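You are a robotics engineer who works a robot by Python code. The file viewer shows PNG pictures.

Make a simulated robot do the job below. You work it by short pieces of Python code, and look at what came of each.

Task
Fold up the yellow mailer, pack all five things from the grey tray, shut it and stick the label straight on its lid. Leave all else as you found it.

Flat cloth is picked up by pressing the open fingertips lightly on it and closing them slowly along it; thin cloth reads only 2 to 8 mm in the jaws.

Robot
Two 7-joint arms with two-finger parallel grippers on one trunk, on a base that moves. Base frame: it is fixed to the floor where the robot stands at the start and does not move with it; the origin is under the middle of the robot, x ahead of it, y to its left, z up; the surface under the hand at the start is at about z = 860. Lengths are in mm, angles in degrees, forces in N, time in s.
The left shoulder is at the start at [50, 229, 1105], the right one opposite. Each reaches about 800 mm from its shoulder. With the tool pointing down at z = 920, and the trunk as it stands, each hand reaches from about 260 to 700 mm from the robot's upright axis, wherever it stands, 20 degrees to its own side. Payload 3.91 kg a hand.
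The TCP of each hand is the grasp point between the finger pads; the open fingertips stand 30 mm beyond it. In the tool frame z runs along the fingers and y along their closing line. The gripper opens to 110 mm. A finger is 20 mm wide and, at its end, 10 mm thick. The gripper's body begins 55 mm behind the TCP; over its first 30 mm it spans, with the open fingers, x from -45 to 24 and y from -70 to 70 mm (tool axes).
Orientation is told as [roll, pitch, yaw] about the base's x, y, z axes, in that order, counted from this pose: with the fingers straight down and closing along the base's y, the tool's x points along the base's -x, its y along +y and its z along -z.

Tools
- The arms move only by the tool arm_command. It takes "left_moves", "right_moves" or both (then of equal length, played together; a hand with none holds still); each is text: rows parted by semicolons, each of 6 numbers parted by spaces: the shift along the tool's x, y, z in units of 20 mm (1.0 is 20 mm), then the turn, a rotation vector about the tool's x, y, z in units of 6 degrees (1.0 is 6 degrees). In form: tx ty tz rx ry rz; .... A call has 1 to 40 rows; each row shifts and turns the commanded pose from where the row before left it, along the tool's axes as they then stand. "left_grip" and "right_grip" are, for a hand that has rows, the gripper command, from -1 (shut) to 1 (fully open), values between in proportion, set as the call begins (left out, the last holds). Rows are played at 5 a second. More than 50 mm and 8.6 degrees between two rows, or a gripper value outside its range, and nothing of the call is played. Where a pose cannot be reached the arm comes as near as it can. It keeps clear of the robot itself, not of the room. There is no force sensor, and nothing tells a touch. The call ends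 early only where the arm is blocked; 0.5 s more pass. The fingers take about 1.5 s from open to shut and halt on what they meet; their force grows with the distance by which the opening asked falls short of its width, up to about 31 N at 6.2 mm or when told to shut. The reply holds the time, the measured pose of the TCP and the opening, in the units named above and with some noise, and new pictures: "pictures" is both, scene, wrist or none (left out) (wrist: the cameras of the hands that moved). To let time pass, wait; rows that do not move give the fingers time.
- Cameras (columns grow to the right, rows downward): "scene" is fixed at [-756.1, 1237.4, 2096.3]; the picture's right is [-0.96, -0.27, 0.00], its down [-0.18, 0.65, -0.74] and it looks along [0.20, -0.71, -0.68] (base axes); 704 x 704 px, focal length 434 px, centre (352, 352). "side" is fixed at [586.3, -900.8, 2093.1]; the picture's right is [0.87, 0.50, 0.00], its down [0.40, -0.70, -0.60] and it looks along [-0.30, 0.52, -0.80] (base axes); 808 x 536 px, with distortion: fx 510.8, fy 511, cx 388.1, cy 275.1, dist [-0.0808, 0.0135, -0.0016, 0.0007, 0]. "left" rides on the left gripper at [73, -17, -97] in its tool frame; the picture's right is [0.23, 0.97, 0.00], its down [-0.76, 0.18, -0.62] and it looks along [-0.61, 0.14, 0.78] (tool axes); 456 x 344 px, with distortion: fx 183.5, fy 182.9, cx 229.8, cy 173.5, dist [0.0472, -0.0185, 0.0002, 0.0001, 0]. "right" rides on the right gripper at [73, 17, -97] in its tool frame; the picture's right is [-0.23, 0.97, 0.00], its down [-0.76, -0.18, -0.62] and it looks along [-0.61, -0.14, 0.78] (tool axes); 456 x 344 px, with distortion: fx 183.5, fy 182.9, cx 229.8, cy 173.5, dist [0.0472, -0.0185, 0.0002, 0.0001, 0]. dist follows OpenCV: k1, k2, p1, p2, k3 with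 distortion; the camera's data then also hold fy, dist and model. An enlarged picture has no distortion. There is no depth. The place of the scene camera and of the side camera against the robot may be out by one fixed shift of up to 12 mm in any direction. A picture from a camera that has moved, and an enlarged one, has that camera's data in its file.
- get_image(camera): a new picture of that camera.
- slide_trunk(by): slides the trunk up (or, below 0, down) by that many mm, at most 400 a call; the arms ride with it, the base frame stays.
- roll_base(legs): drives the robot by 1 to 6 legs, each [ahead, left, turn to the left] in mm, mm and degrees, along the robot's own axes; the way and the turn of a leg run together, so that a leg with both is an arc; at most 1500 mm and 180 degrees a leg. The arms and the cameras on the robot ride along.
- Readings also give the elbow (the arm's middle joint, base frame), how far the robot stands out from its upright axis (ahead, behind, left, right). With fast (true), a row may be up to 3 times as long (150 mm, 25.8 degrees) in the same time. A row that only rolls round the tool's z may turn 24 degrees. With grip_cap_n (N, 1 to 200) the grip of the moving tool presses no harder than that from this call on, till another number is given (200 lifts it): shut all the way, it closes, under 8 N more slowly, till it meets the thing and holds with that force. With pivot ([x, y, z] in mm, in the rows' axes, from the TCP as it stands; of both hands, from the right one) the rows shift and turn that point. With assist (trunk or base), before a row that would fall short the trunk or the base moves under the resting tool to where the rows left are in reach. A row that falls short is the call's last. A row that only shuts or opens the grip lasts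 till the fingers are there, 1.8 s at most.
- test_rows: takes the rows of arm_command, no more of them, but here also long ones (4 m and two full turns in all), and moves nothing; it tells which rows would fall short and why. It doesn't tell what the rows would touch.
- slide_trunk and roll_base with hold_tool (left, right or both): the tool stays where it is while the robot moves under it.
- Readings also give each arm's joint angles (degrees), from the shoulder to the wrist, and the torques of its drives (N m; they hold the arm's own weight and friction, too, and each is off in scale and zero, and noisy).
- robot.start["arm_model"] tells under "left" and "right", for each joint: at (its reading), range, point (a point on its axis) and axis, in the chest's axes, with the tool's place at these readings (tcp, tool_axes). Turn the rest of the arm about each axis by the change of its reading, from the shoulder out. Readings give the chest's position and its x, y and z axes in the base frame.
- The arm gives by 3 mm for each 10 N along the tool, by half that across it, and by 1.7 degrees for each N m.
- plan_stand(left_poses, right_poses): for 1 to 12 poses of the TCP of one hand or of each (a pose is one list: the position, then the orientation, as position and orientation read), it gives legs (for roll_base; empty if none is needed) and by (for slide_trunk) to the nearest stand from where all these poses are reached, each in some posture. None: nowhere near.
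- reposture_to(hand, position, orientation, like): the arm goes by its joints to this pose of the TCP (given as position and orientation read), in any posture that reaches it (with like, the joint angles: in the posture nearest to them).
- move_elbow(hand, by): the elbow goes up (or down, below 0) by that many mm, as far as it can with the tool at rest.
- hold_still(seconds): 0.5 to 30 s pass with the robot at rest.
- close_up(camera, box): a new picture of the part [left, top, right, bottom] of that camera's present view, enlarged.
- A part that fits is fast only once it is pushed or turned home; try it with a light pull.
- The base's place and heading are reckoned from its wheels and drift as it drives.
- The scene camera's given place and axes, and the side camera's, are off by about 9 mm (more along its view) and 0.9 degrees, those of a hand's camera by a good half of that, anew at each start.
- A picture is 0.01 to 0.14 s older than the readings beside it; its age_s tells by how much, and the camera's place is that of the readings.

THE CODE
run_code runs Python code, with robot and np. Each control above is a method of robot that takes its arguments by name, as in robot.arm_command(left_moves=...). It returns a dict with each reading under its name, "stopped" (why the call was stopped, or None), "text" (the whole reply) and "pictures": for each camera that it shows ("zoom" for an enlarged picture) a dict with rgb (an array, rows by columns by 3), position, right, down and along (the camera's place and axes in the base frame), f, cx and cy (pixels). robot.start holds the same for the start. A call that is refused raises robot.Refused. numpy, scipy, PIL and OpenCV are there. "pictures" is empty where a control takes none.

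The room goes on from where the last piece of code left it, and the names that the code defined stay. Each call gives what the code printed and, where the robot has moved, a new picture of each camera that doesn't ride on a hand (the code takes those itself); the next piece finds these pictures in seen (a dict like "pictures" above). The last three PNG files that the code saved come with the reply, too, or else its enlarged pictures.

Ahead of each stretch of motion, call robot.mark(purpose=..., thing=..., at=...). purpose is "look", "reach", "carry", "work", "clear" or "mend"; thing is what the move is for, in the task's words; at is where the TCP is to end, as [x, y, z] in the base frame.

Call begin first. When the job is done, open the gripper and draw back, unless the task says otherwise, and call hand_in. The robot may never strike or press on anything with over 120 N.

Request:
begin()

```text
The code runs in /workdir/runs/start0.
clock: 0.0
left_position: [482.5, 281.0, 1001.4]
left_orientation: [0.0, 0.0, 0.1]
left_width: 109.9
left_joint angles: [97.5, 52.7, -84.8, 94.2, -84.6, 100.7, -137.7]
left_joint torques: [14.73, -0.78, 4.91, 0.61, -0.06, 0.09, 0.02]
left_elbow: [252.2, 464.6, 1133.1]
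right_position: [410.6, -73.6, 1069.8]
right_orientation: [0.0, 0.0, 0.0]
right_width: 109.9
right_joint angles: [95.4, 24.2, -67.6, 100.2, -80.1, 113.2, -101.0]
right_joint torques: [12.2, -0.11, 5.61, -1.09, 0.01, 0.03, 0.03]
right_elbow: [338.2, -336.8, 1140.5]
trunk travel left (down, up): [-325.0, 178.0]
robot x, y, heading: [4.4, 2.1, 0.1]
stands out: [531.0, 295.0, 528.0, 405.0]
chest position: [1.0, 0.5, 1104.8]
chest axes: [[1.0, 0.0, 0.0], [0.0, 1.0, 0.0], [0.0, 0.0, 1.0]]
at 0 s; pictures: scene, side
```

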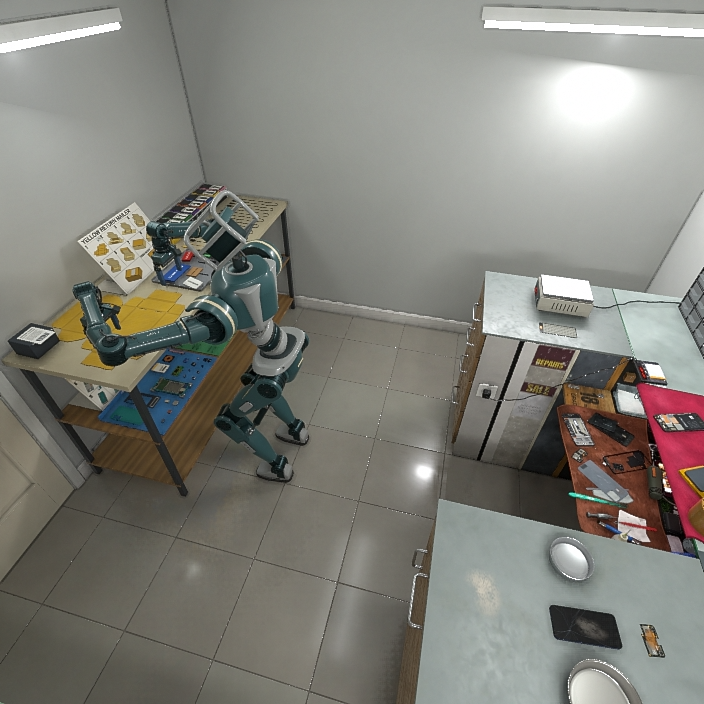

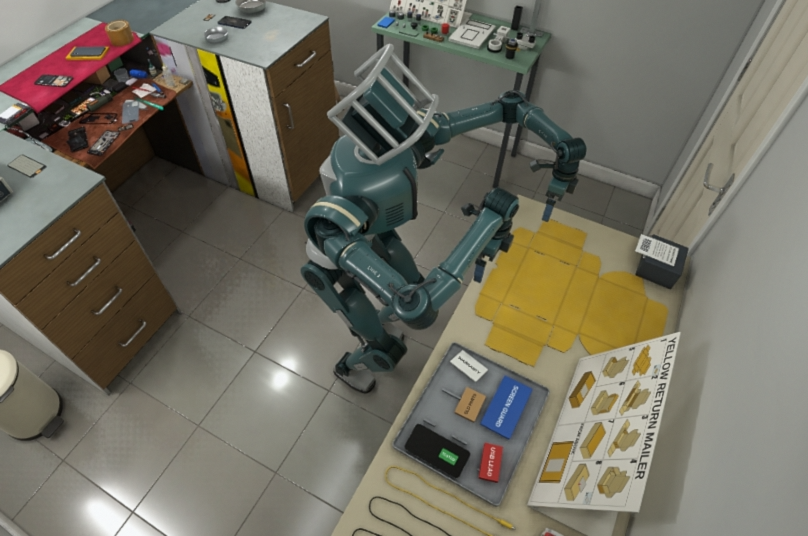

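```python
from PIL import Image
import json
def save(p,name):
    Image.fromarray(np.asarray(p['rgb']).astype(np.uint8)).save(name)
print({k:(v if k not in('pictures','arm_model') else None) for k,v in robot.start.items()})
print(robot.start['arm_model'])
for k,p in robot.start['pictures'].items():
    print(k,{a:(b if a!='rgb' else b.shape) for a,b in p.items()})
r=robot.close_up(camera='side',box=[520,320,700,520]); z=r['pictures']['zoom']; save(z,'a.png'); print({a:(b if a!='rgb' else b.shape) for a,b in z.items()})
r=robot.close_up(camera='side',box=[460,200,700,380]); save(r['pictures']['zoom'],'b.png')
r=robot.close_up(camera='side',box=[380,330,560,510]); save(r['pictures']['zoom'],'c.png')
```

```text
{'stopped': None, 'text': 'clock: 0.0\nleft_position: [482.5, 281.0, 1001.4]\nleft_orientation: [0.0, 0.0, 0.1]\nleft_width: 109.9\nleft_joint angles: [97.5, 52.7, -84.8, 94.2, -84.6, 100.7, -137.7]\nleft_joint torques: [14.73, -0.78, 4.91, 0.61, -0.06, 0.09, 0.02]\nleft_elbow: [252.2, 464.6, 1133.1]\nright_position: [410.6, -73.6, 1069.8]\nright_orientation: [0.0, 0.0, 0.0]\nright_width: 109.9\nright_joint angles: [95.4, 24.2, -67.6, 100.2, -80.1, 113.2, -101.0]\nright_joint torques: [12.2, -0.11, 5.61, -1.09, 0.01, 0.03, 0.03]\nright_elbow: [338.2, -336.8, 1140.5]\ntrunk travel left (down, up): [-325.0, 178.0]\nrobot x, y, heading: [4.4, 2.1, 0.1]\nstands out: [531.0, 295.0, 528.0, 405.0]\nchest position: [1.0, 0.5, 1104.8]\nchest axes: [[1.0, 0.0, 0.0], [0.0, 1.0, 0.0], [0.0, 0.0, 1.0]]', 'clock': 0.0, 'left_position': [482.5, 281.0, 1001.4], 'left_orientation': [0.0, 0.0, 0.1], 'left_width': 109.9, 'left_joint angles': [97.5, 52.7, -84.8, 94.2, -84.6, 100.7, -137.7], 'left_joint torques': [14.73, -0.78, 4.91, 0.61, -0.06, 0.09, 0.02], 'left_elbow': [252.2, 464.6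, 1133.1], 'right_position': [410.6, -73.6, 1069.8], 'right_orientation': [0.0, 0.0, 0.0], 'right_width': 109.9, 'right_joint angles': [95.4, 24.2, -67.6, 100.2, -80.1, 113.2, -101.0], 'right_joint torques': [12.2, -0.11, 5.61, -1.09, 0.01, 0.03, 0.03], 'right_elbow': [338.2, -336.8, 1140.5], 'trunk travel left (down, up)': [-325.0, 178.0], 'robot x, y, heading': [4.4, 2.1, 0.1], 'stands out': [531.0, 295.0, 528.0, 405.0], 'chest position': [1.0, 0.5, 1104.8], 'chest axes': [[1.0, 0.0, 0.0], [0.0, 1.0, 0.0], [0.0, 0.0, 1.0]], 'pictures': None, 'arm_model': None}
{'left': {'at': [97.51, 52.71, -84.83, 94.18, -84.56, 100.73, -137.72], 'range': [[-66.0, 170.0], [-23.0, 147.0], [-147.0, 147.0], [2.0, 144.0], [-164.0, 164.0], [-115.0, 115.0], [-172.0, 172.0]], 'point': [[50.0, 164.6, 0.0], [50.0, 229.0, 0.0], [105.9, 303.0, 7.4], [251.7, 463.6, 28.4], [334.7, 415.2, 48.2], [483.2, 280.6, 86.2], [483.2, 280.6, 31.2]], 'axis': [[0.0, -1.0, 0.0], [-0.1307, 0.0, 0.9914], [-0.6007, -0.7956, -0.0792], [0.2012, -0.0546, -0.978], [-0.7279, 0.6598, -0.1866], [0.6716, 0.7409, -0.0001], [-0.0003, 0.0004, 1.0]], 'slides': [False, False, False, False, False, False, False], 'tcp': [483.2, 280.5, -103.8], 'tool_axes': [[-1.0, -0.0016, -0.0003], [-0.0016, 1.0, -0.0004], [0.0003, -0.0004, -1.0]]}, 'right': {'at': [95.35, 24.2, -67.57, 100.22, -80.13, 113.17, -100.98], 'range': [[-66.0, 170.0], [-23.0, 147.0], [-147.0, 147.0], [2.0, 144.0], [-164.0, 164.0], [-115.0, 115.0], [-172.0, 172.0]], 'point': [[50.0, -164.6, 0.0], [50.0, -229.0, 0.0], [134.5, -267.1, 7.9], [338.4, -339.2, 34.7], [374.3, -257.6, 75.6], [410.0, -73.5, 155.9], [410.0, -73.5, 100.9]], 'axis': [[0.0, -1.0, 0.0], [0.0933, 0.0, -0.9956], [0.9081, -0.4099, 0.0851], [-0.2419, -0.348, 0.9058], [0.1751, 0.9025, 0.3935], [-0.9817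, 0.1904, 0.0001], [-0.0001, 0.0001, -1.0]], 'slides': [False, False, False, False, False, False, False], 'tcp': [410.0, -73.5, -34.1], 'tool_axes': [[-1.0, 0.0, 0.0001], [0.0, 1.0, 0.0001], [-0.0001, 0.0001, -1.0]]}}
scene {'position': array([-756.1, 1237.4, 2096.3]), 'right': array([-0.9619, -0.2735,  0.    ]), 'down': array([-0.1848,  0.6499, -0.7372]), 'along': array([ 0.2016, -0.7091, -0.6757]), 'f': 433.8, 'cx': 352.0, 'cy': 352.0, 'age_s': 0.035, 'rgb': (704, 704, 3)}
right {'position': array([ 336.6,  -56.6, 1168.8]), 'right': array([ 2.254e-01,  9.743e-01, -3.000e-04]), 'down': array([ 0.7624, -0.1761,  0.6227]), 'along': array([ 0.6067, -0.1406, -0.7824]), 'f': 183.5, 'cx': 229.8, 'cy': 173.5, 'fy': 182.9, 'dist': array([ 0.0472, -0.0185,  0.0002,  0.0001,  0.    ]), 'model': 'radial', 'age_s': 0.026, 'rgb': (344, 456, 3)}
left {'position': array([ 409.3,  262.4, 1098.2]), 'right': array([-2.278e-01,  9.737e-01, -4.000e-04]), 'down': array([0.7617, 0.1784, 0.6229]), 'along': array([ 0.6066,  0.1417, -0.7823]), 'f': 183.5, 'cx': 229.8, 'cy': 173.5, 'fy': 182.9, 'dist': array([ 0.0472, -0.0185,  0.0002,  0.0001,  0.    ]), 'model': 'radial', 'age_s': 0.042, 'rgb': (344, 456, 3)}
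side {'position': array([ 586.3, -900.8, 2093.1]), 'right': array([0.8672, 0.4979, 0.    ]), 'down': array([ 0.4001, -0.6969, -0.5952]), 'along': array([-0.2963,  0.5162, -0.8036]), 'f': 510.8, 'cx': 388.1, 'cy': 275.1, 'fy': 511.0, 'dist': array([-0.0808,  0.0135, -0.0016,  0.0007,  0.    ]), 'model': 'radial', 'age_s': 0.049, 'rgb': (536, 808, 3)}
{'position': array([ 586.3, -900.8, 2093.1]), 'right': array([0.8672, 0.4979, 0.    ]), 'down': array([ 0.4001, -0.6969, -0.5952]), 'along': array([-0.2963,  0.5162, -0.8036]), 'f': 1294.2, 'cx': -179.1, 'cy': -114.7, 'age_s': 0.049, 'rgb': (539, 808, 3)}
at 0 s; pictures: a.png, b.png, c.png
```

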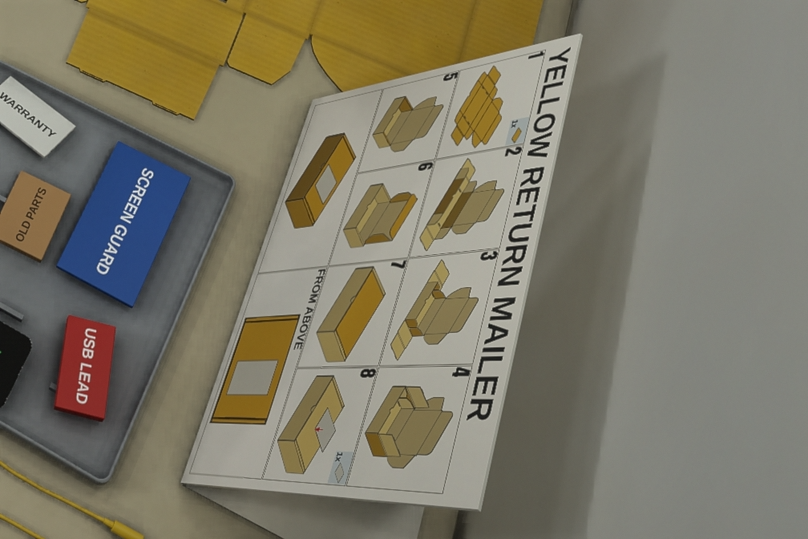

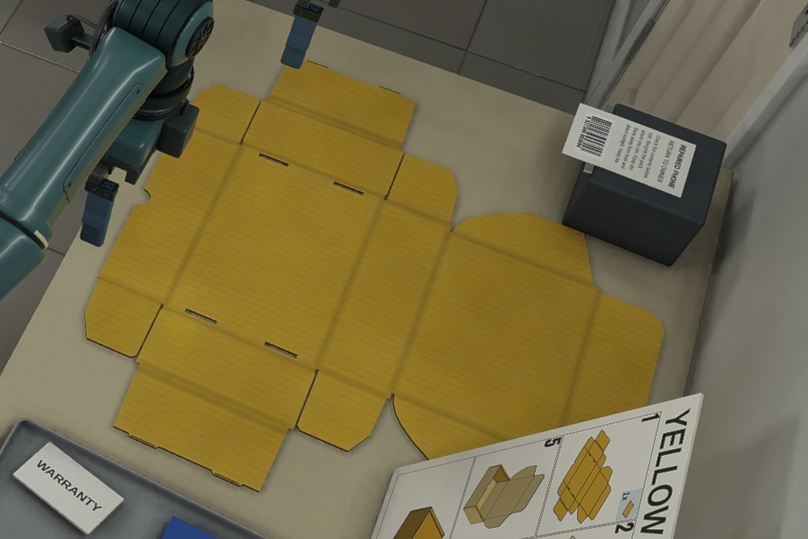

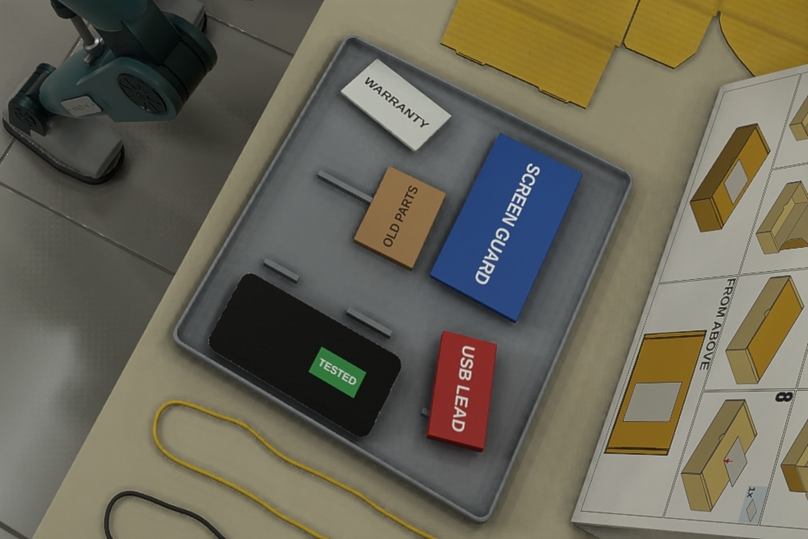

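```python
import cv2
def up(a,s): return cv2.resize(np.asarray(a),None,fx=s,fy=s,interpolation=cv2.INTER_CUBIC)
a=robot.get_image(camera='left')['pictures']['left']; b=robot.get_image(camera='right')['pictures']['right']
Image.fromarray(np.hstack([up(a['rgb'],2),up(b['rgb'],2)])).save('a.png')
L0=a;R0=b
r=robot.close_up(camera='scene',box=[65,190,175,300]); save(r['pictures']['zoom'],'b.png')
r=robot.close_up(camera='side',box=[560,335,685,425]); z1=r['pictures']['zoom']
r=robot.close_up(camera='side',box=[520,415,660,515]); z2=r['pictures']['zoom']
im=np.vstack([z1['rgb'],z2['rgb']]); Image.fromarray(np.rot90(im,1).copy()).save('c.png')
```

```text
at 0 s; pictures: a.png, b.png, c.png
```

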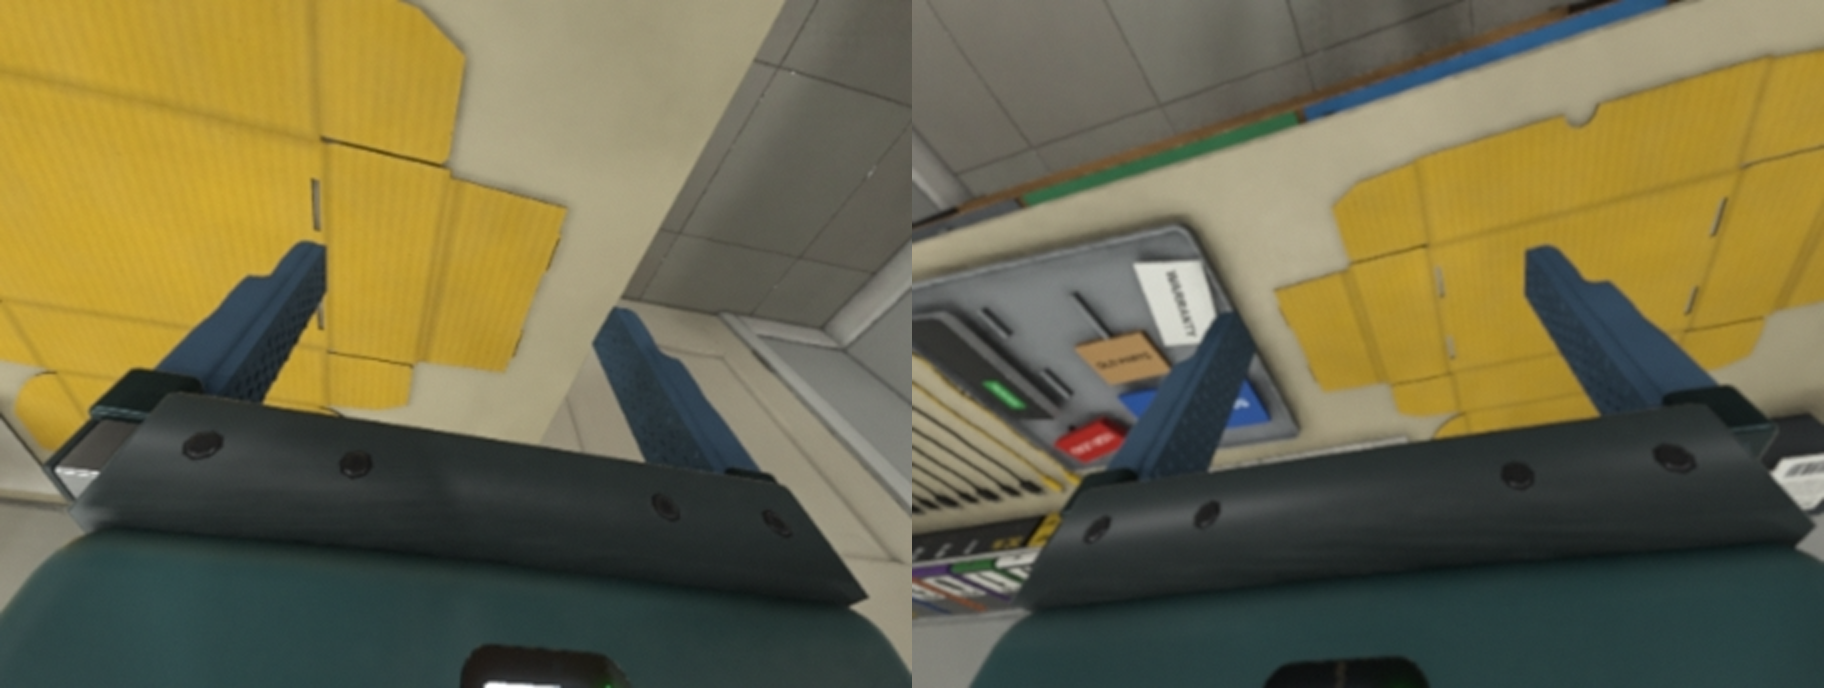

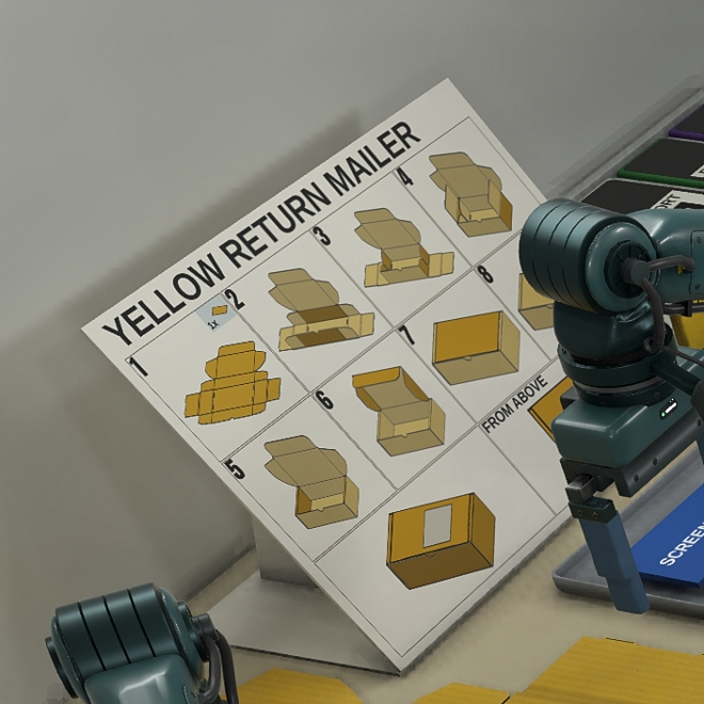

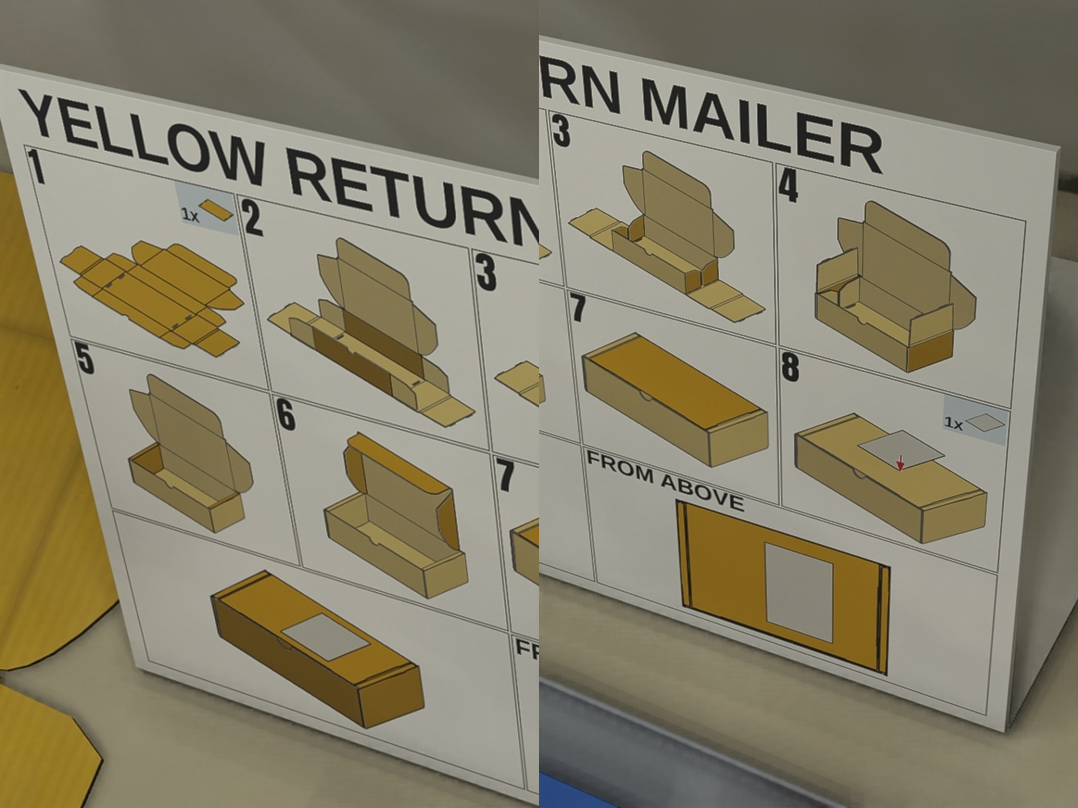

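```python
from scipy.spatial.transform import Rotation as Rot
def cam_R(p): return np.array([p['right'],p['down'],p['along']],float)
def proj(p,X):
    X=np.asarray(X,float); sh=X.shape[:-1]; X=X.reshape(-1,3)
    c=(X-np.asarray(p['position']))@cam_R(p).T
    x=c[:,0]/c[:,2]; y=c[:,1]/c[:,2]
    if p.get('dist') is not None:
        k1,k2,p1,p2,k3=p['dist']; r2=x*x+y*y
        rad=1+k1*r2+k2*r2**2+k3*r2**3
        x,y=x*rad+2*p1*x*y+p2*(r2+2*x*x), y*rad+p1*(r2+2*y*y)+2*p2*x*y
        bad=r2>3.2
        x=np.where(bad,1e4,x)
    u=p['f']*x+p['cx']; v=p.get('fy',p['f'])*y+p['cy']
    u=np.where(c[:,2]>0,u,-1e4)
    return np.stack([u,v],-1).reshape(sh+(2,))
def ray(p,uv):
    u,v=uv
    x=(u-p['cx'])/p['f']; y=(v-p['cy'])/p.get('fy',p['f'])
    if p.get('dist') is not None:
        k1,k2,p1,p2,k3=p['dist']; x0,y0=x,y
        for i in range(50):
            r2=x*x+y*y; rad=1+k1*r2+k2*r2**2+k3*r2**3
            x,y=(x0-(2*p1*x*y+p2*(r2+2*x*x)))/rad,(y0-(p1*(r2+2*y*y)+2*p2*x*y))/rad
    d=np.array([x,y,1.0])@cam_R(p); return d/np.linalg.norm(d)
def onz(p,uv,z):
    d=ray(p,uv); o=np.asarray(p['position'],float); return o+d*(z-o[2])/d[2]
def tri(obs):
    A=np.zeros((3,3)); b=np.zeros(3)
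    for p,uv in obs:
        d=ray(p,uv); M=np.eye(3)-np.outer(d,d); A+=M; b+=M@np.asarray(p['position'],float)
    X=np.linalg.solve(A,b)
    return X,[float(np.linalg.norm(np.cross(X-p['position'],ray(p,uv)))) for p,uv in obs]
def ortho(p,z,xr,yr,s=2.0,grid=50):
    # top view: up = +x, left = +y
    xs=np.arange(xr[1],xr[0],-1/s); ys=np.arange(yr[1],yr[0],-1/s)
    Y,X=np.meshgrid(ys,xs)
    uv=proj(p,np.stack([X,Y,np.full_like(X,z)],-1)).astype(np.float32)
    im=cv2.remap(np.asarray(p['rgb']).astype(np.uint8),uv[...,0]-0.5,uv[...,1]-0.5,cv2.INTER_CUBIC)
    im=np.ascontiguousarray(im)
    if grid:
        for x in range(int(np.ceil(xr[0]/grid))*grid,int(xr[1])+1,grid):
            r=int((xr[1]-x)*s); cv2.line(im,(0,r),(8,r),(255,0,0),1); cv2.putText(im,str(x),(10,r+4),0,0.4,(255,0,0),1)
            for y in range(int(np.ceil(yr[0]/grid))*grid,int(yr[1])+1,grid):
                c=int((yr[1]-y)*s); cv2.drawMarker(im,(c,r),(255,0,0),cv2.MARKER_CROSS,5,1)
        for y in range(int(np.ceil(yr[0]/grid))*grid,int(yr[1])+1,grid):
            c=int((yr[1]-y)*s); cv2.putText(im,str(y),(c-12,12),0,0.4,(255,0,0),1)
    return im
def zoom(cam,box): return robot.close_up(camera=cam,box=[int(b) for b in box])['pictures']['zoom']
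def sv(im,name): Image.fromarray(np.ascontiguousarray(im).astype(np.uint8)).save(name)
zs=zoom('side',[460,200,700,380]); ZS0=zs
sv(ortho(zs,860,(230,800),(-150,450),2.0),'a.png')
z1=zoom('side',[585,340,665,394]); z2=zoom('side',[580,380,660,434]); z3=zoom('side',[570,415,650,469]);z4=zoom('side',[555,455,645,515])
sv(np.hstack([np.rot90(z['rgb'],1) for z in (z1,z2)]),'b.png')
sv(np.hstack([np.rot90(z['rgb'],1) for z in (z3,z4)]),'c.png')
```

```text
at 0 s; pictures: a.png, b.png, c.png
```

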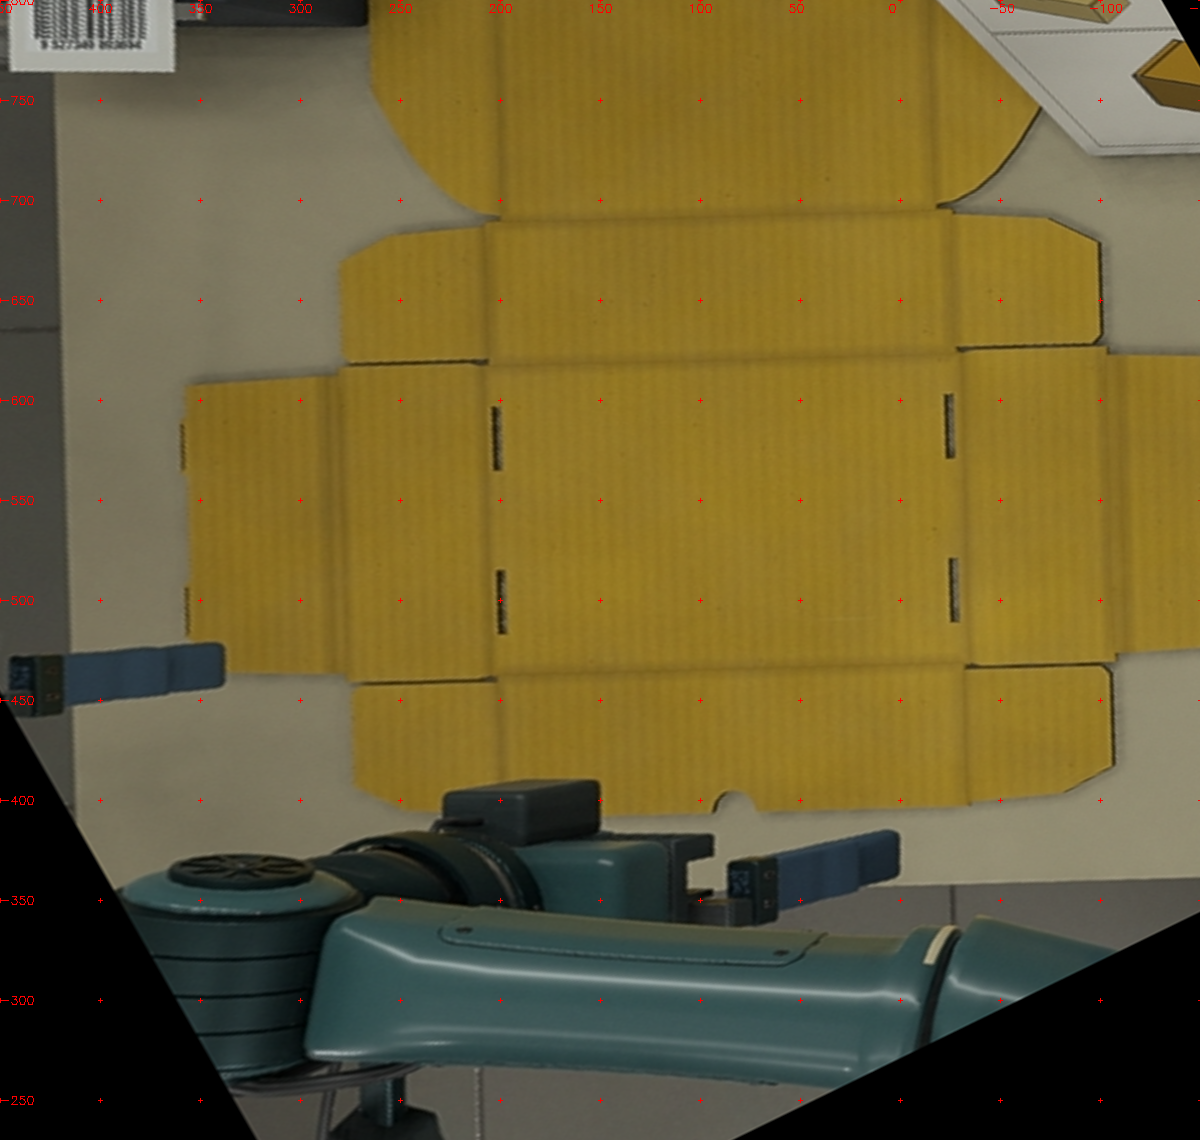

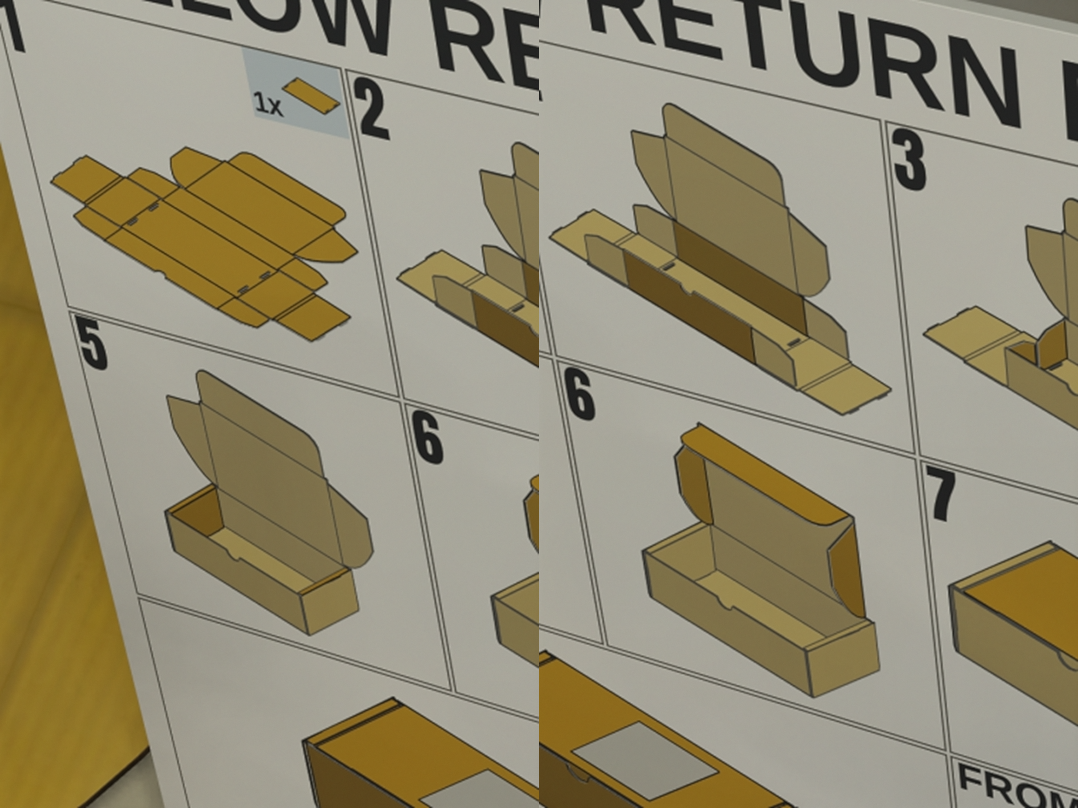

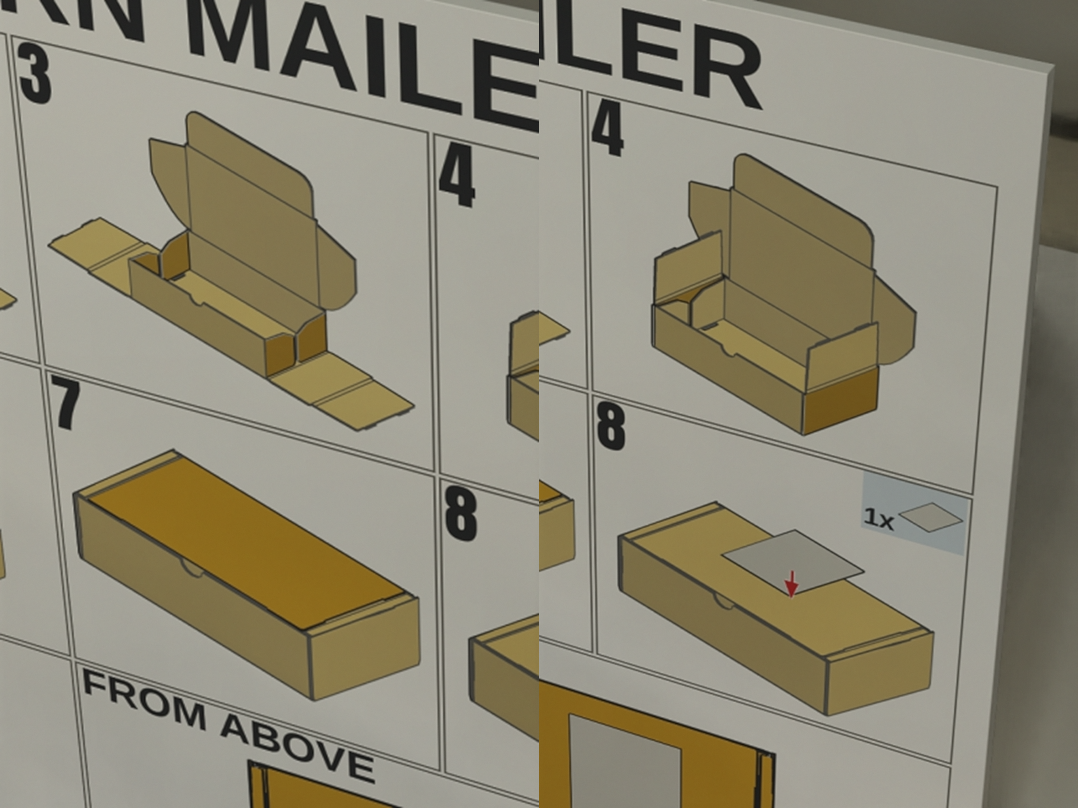

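```python
zs2=zoom('side',[440,180,720,400])
sv(ortho(zs2,860,(330,1000),(-220,450),1.6),'a.png')
zc=zoom('scene',[0,255,230,400]); ZC0=zc
sv(zc['rgb'],'b.png')
o1=ortho(L0,860,(330,800),(-220,450),1.4); o2=ortho(R0,860,(330,800),(-220,450),1.4)
sv(np.vstack([o1,o2]),'c.png')
```

```text
at 0 s; pictures: a.png, b.png, c.png
```

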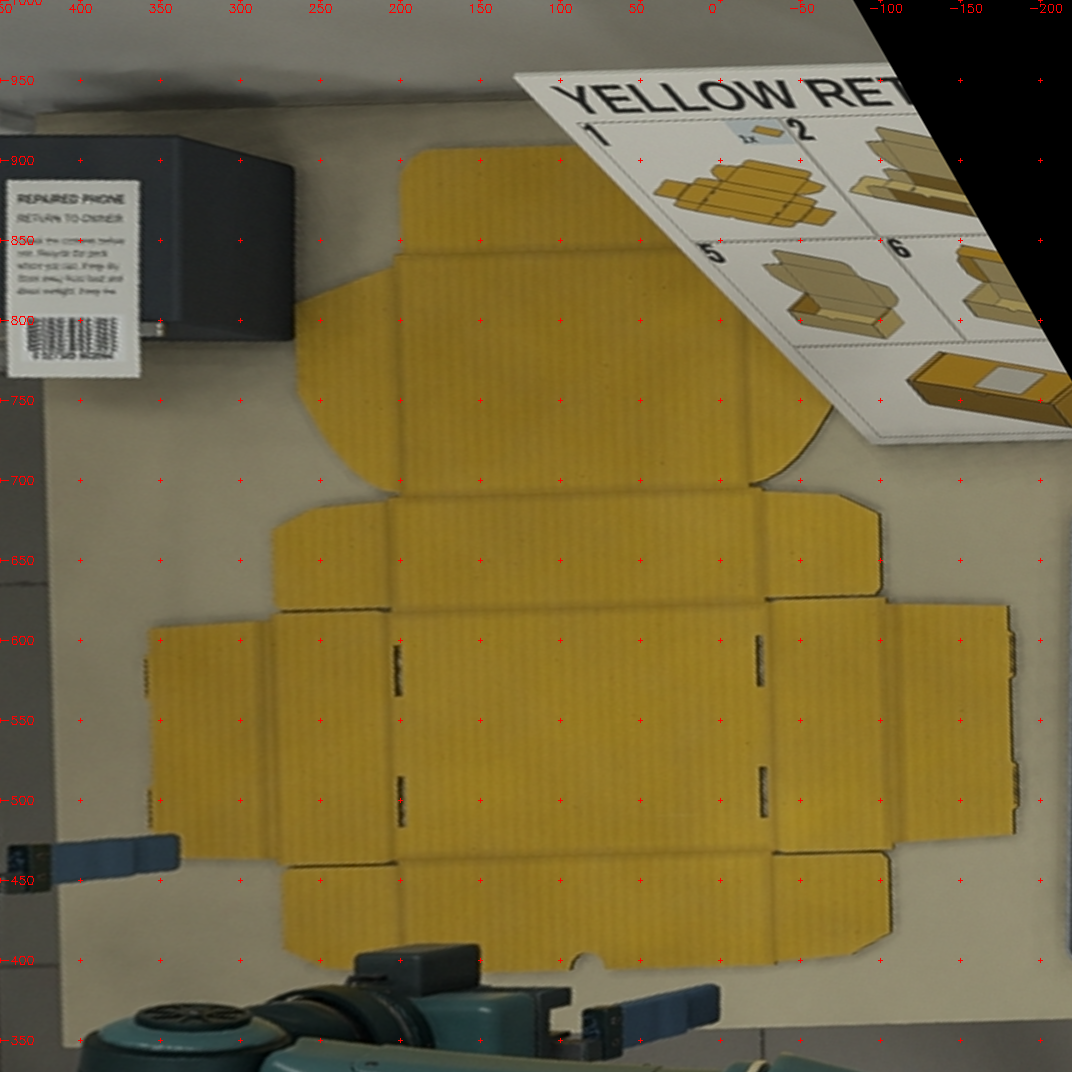

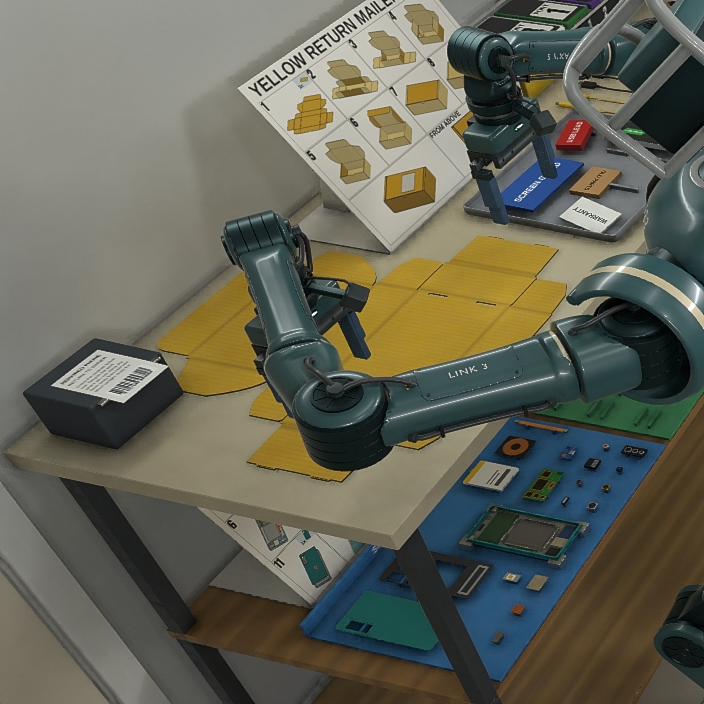

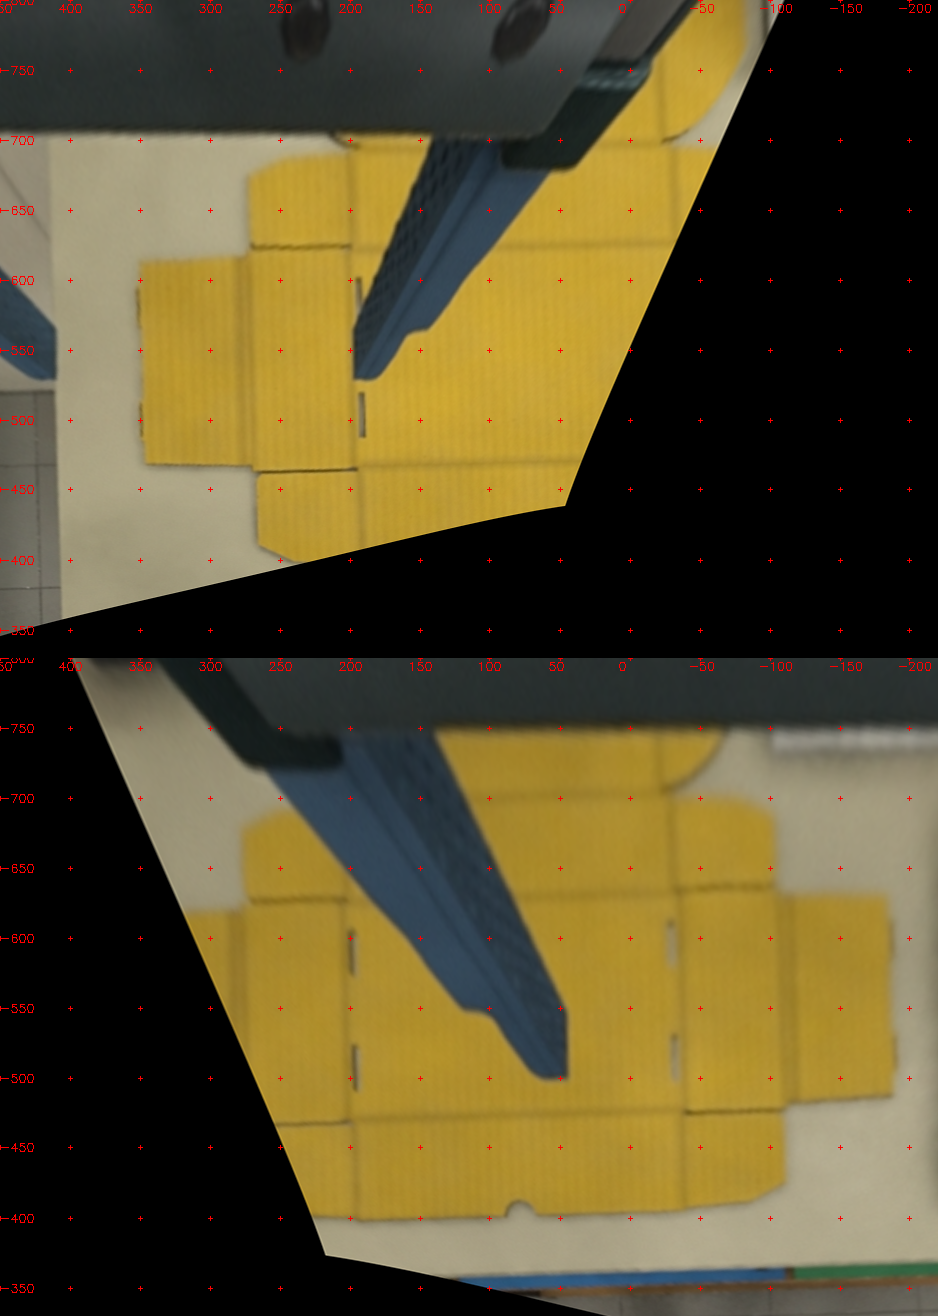

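```python
a=zoom('left',[110,100,200,168]); b=zoom('left',[270,135,360,203])
c=zoom('left',[140,50,240,125]); d=zoom('left',[215,70,305,138])
print(a['rgb'].shape,a['f'],a['cx'],a['cy'])
sv(np.vstack([np.hstack([up(a['rgb'],2),up(b['rgb'],2)]),np.hstack([up(c['rgb'],2),up(d['rgb'],2)])]),'a.png')
e=zoom('side',[470,310,560,370]); f=zoom('side',[520,165,610,225])
sv(np.vstack([e['rgb'],f['rgb']]),'b.png')
g=zoom('scene',[0,315,70,385]); h=zoom('scene',[60,335,130,405])
sv(np.hstack([g['rgb'],h['rgb']]),'c.png')
```

```text
(347, 456, 3) 939.9 605.5 374.6
at 0 s; pictures: a.png, b.png, c.png
```

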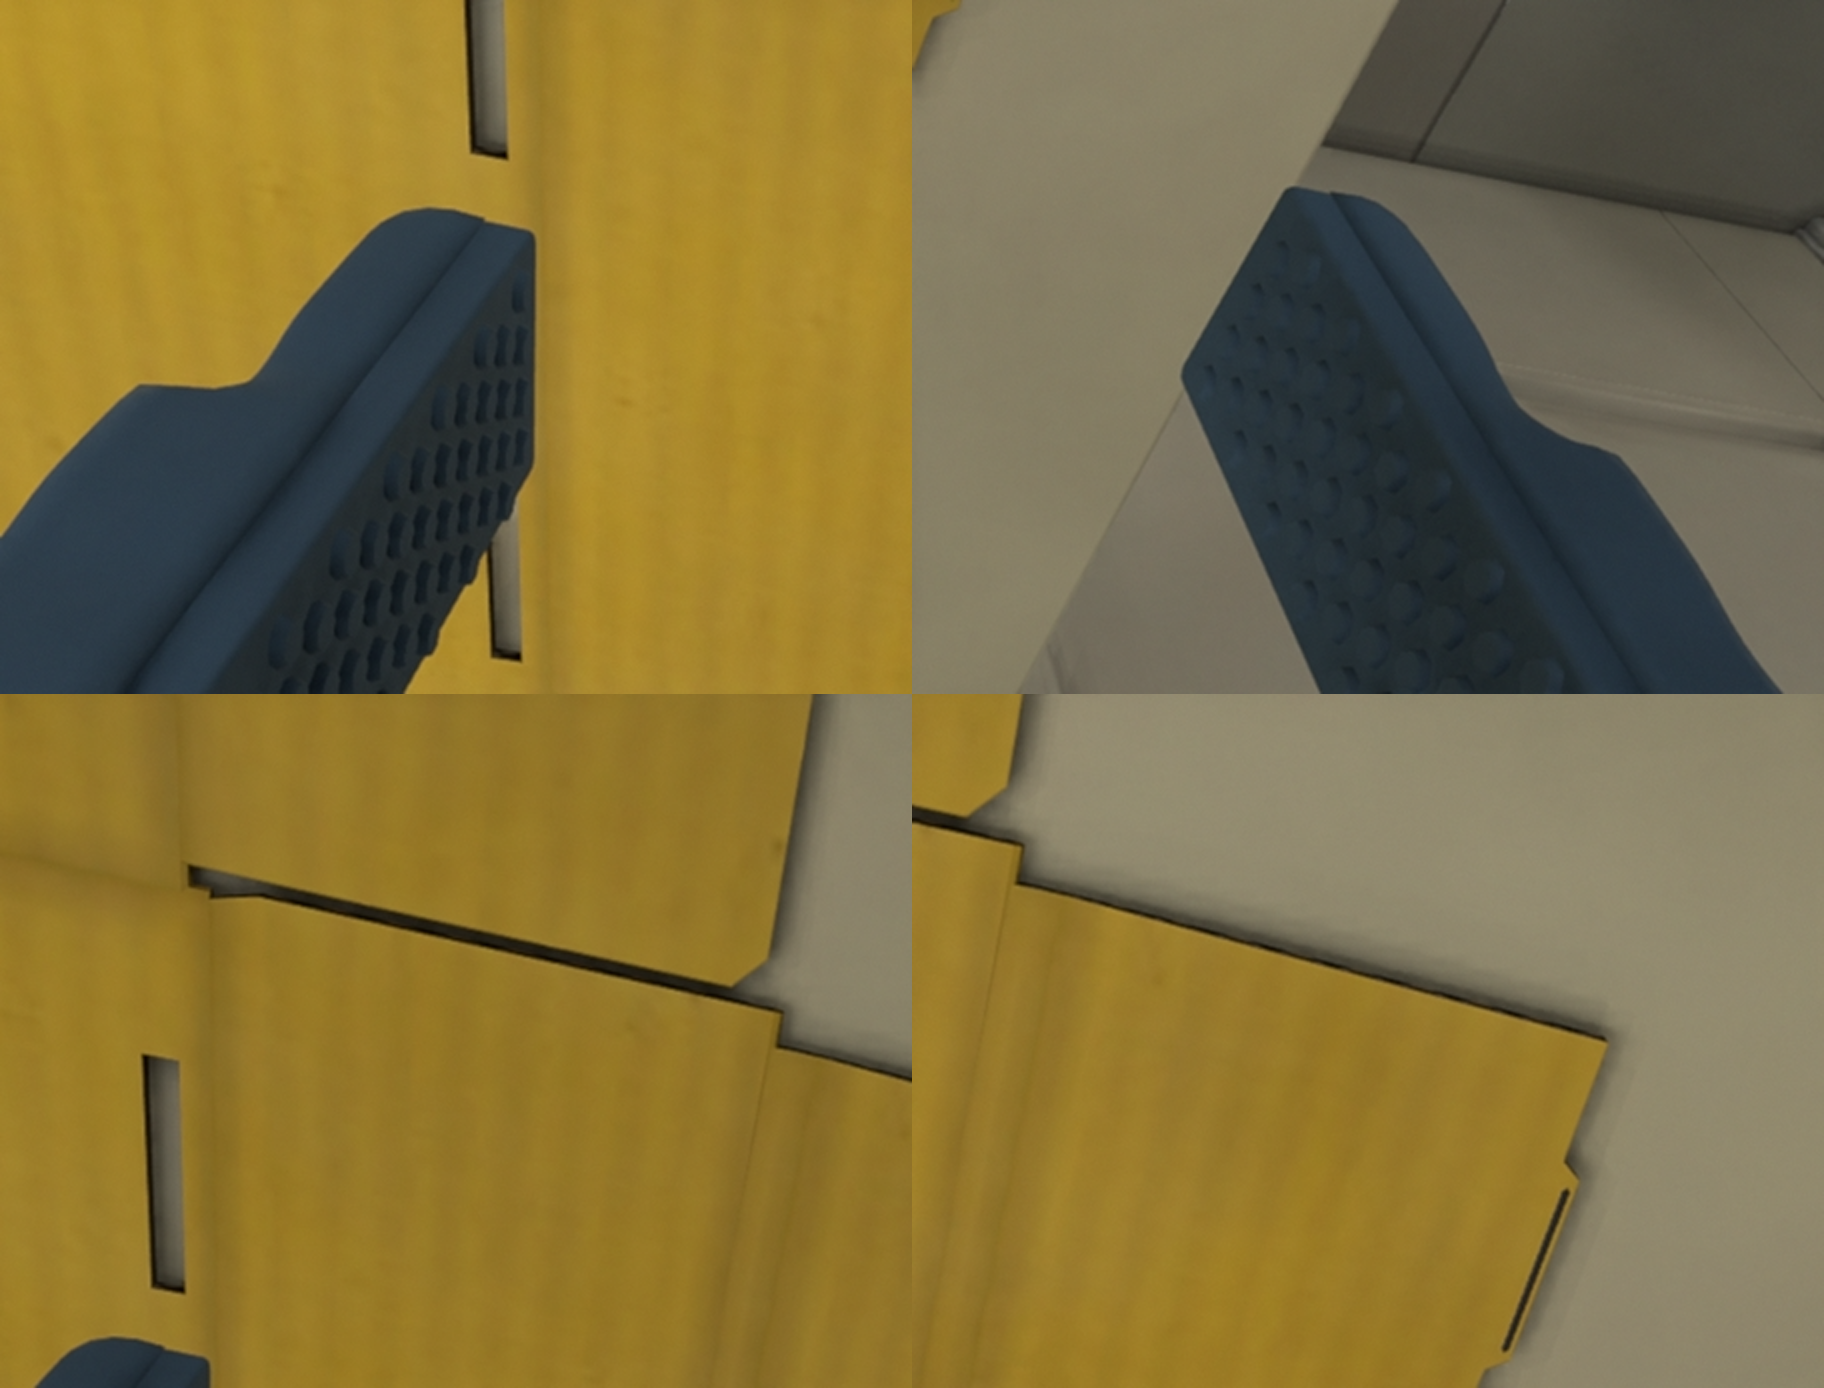

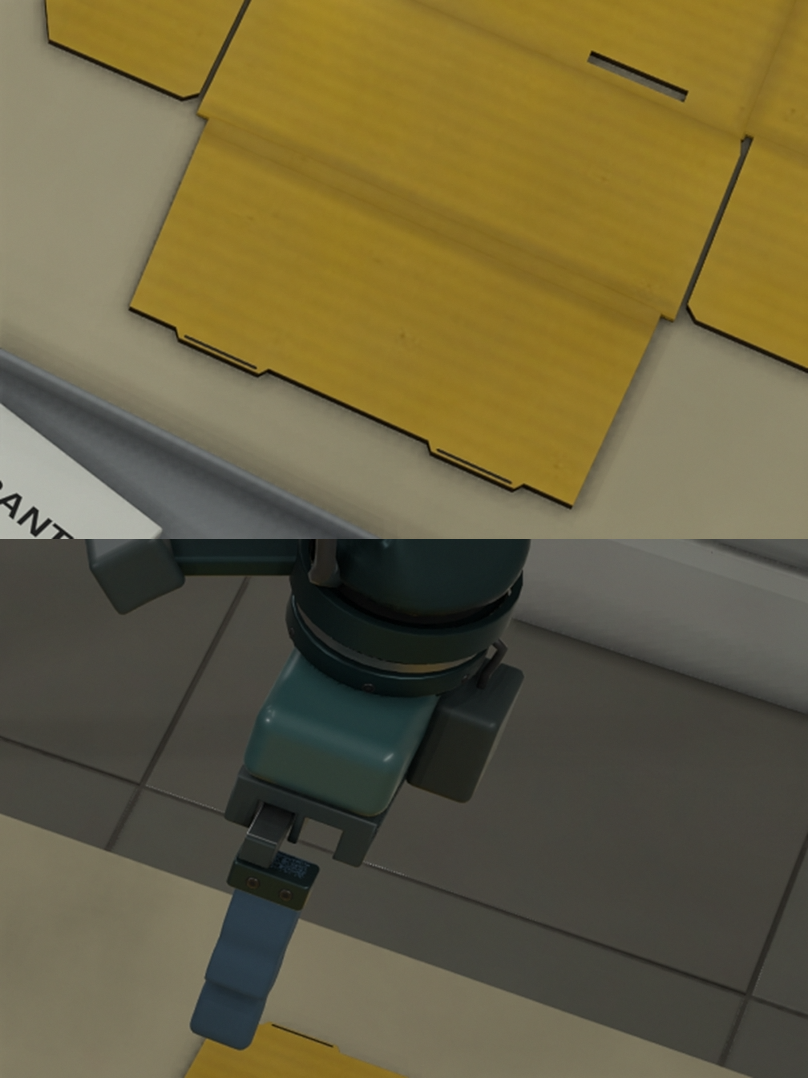

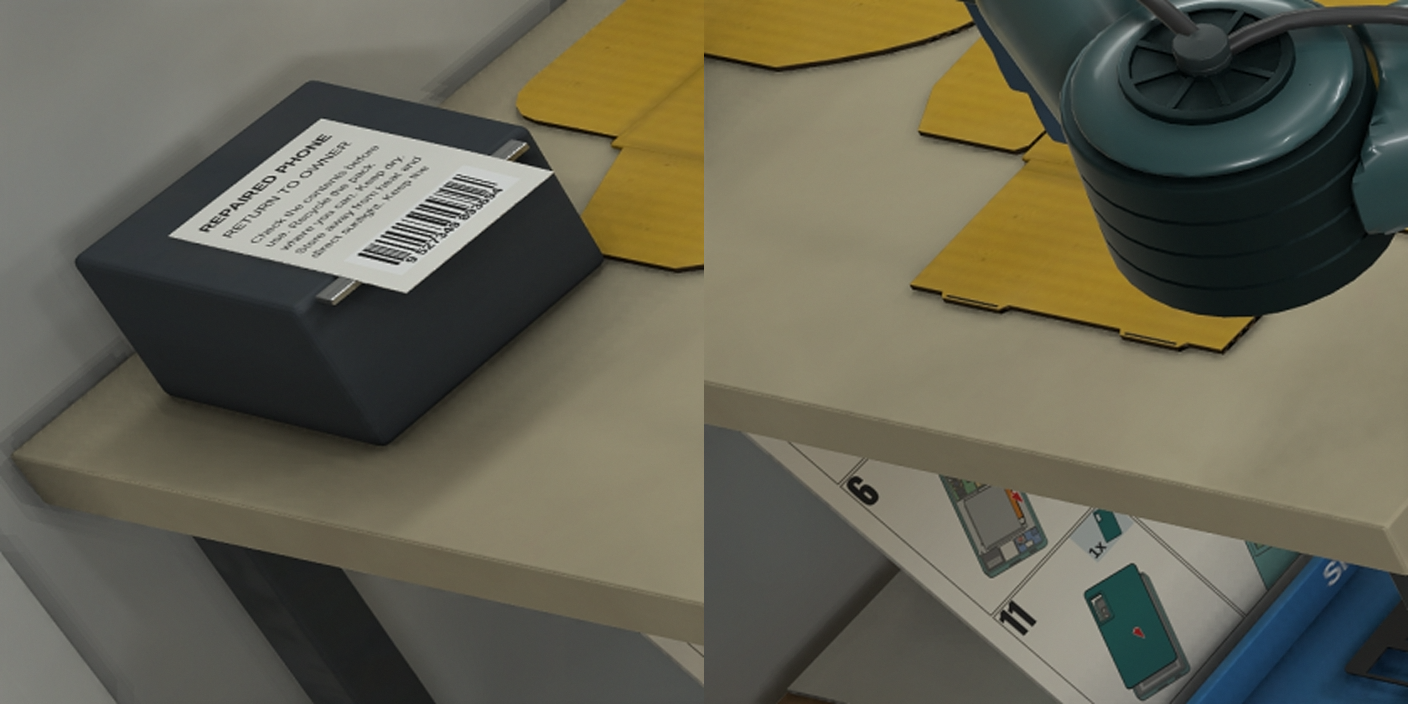

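```python
def zoom_at(cam,p0,X,half):
    # enlarged picture round 3D point X, half = half width in px of the plain picture
    u,v=proj(p0,np.array(X,float)); H,W=p0['rgb'].shape[:2]
    hw=half; hh=half*H/W
    u=min(max(u,hw),W-hw); v=min(max(v,hh),H-hh)
    return zoom(cam,[round(u-hw),round(v-hh),round(u+hw),round(v+hh)])
def mosaic(pics,z,xr,yr,s):
    xs=xr[1]-(np.arange(int((xr[1]-xr[0])*s))+0.5)/s; ys=yr[1]-(np.arange(int((yr[1]-yr[0])*s))+0.5)/s
    Y,X=np.meshgrid(ys,xs); P=np.stack([X,Y,np.full_like(X,z)],-1)
    out=np.zeros(X.shape+(3,),np.uint8); best=np.zeros(X.shape)
    for p in pics:
        uv=proj(p,P).astype(np.float32); H,W=p['rgb'].shape[:2]
        w=np.minimum(np.minimum(uv[...,0],W-uv[...,0]),np.minimum(uv[...,1],H-uv[...,1]))
        im=cv2.remap(np.asarray(p['rgb']),uv[...,0]-0.5,uv[...,1]-0.5,cv2.INTER_CUBIC)
        m=w>best; out[m]=im[m]; best[m]=w[m]
    return out
S0=robot.start['pictures']['side']; C0=robot.start['pictures']['scene']
SZ=[zoom_at('side',S0,(x,y,863),67) for x in (420,560,700,840) for y in (-120,90,300)]
M=mosaic(SZ,863,(330,950),(-220,440),4)
sv(M,'mosaic_side.png')
def gridded(im,xr,yr,s,step=10,lab=50):
    im=im.copy()
    for x in range(int(np.ceil(xr[0]/step))*step,int(xr[1])+1,step):
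        r=int(round((xr[1]-x)*s))
        if x%lab==0: cv2.putText(im,str(x),(2,r+4),0,0.45,(255,0,0),1)
        for y in range(int(np.ceil(yr[0]/step))*step,int(yr[1])+1,step):
            c=int(round((yr[1]-y)*s))
            if x%lab==0 and y%lab==0: cv2.drawMarker(im,(c,r),(255,0,0),cv2.MARKER_CROSS,7,1)
            elif 0<=r<im.shape[0] and 0<=c<im.shape[1]: im[r,c]=(255,0,0)
    for y in range(int(np.ceil(yr[0]/lab))*lab,int(yr[1])+1,lab):
        cv2.putText(im,str(y),(int((yr[1]-y)*s)-12,12),0,0.45,(255,0,0),1)
    return im
sv(gridded(mosaic(SZ,863,(380,720),(70,380),4),(380,720),(70,380),4),'a.png')
sv(gridded(mosaic(SZ,863,(340,720),(-200,110),4),(340,720),(-200,110),4),'b.png')
sv(gridded(mosaic(SZ,863,(670,940),(-100,300),4),(670,940),(-100,300),4),'c.png')
```

```text
at 0 s; pictures: a.png, b.png, c.png
```

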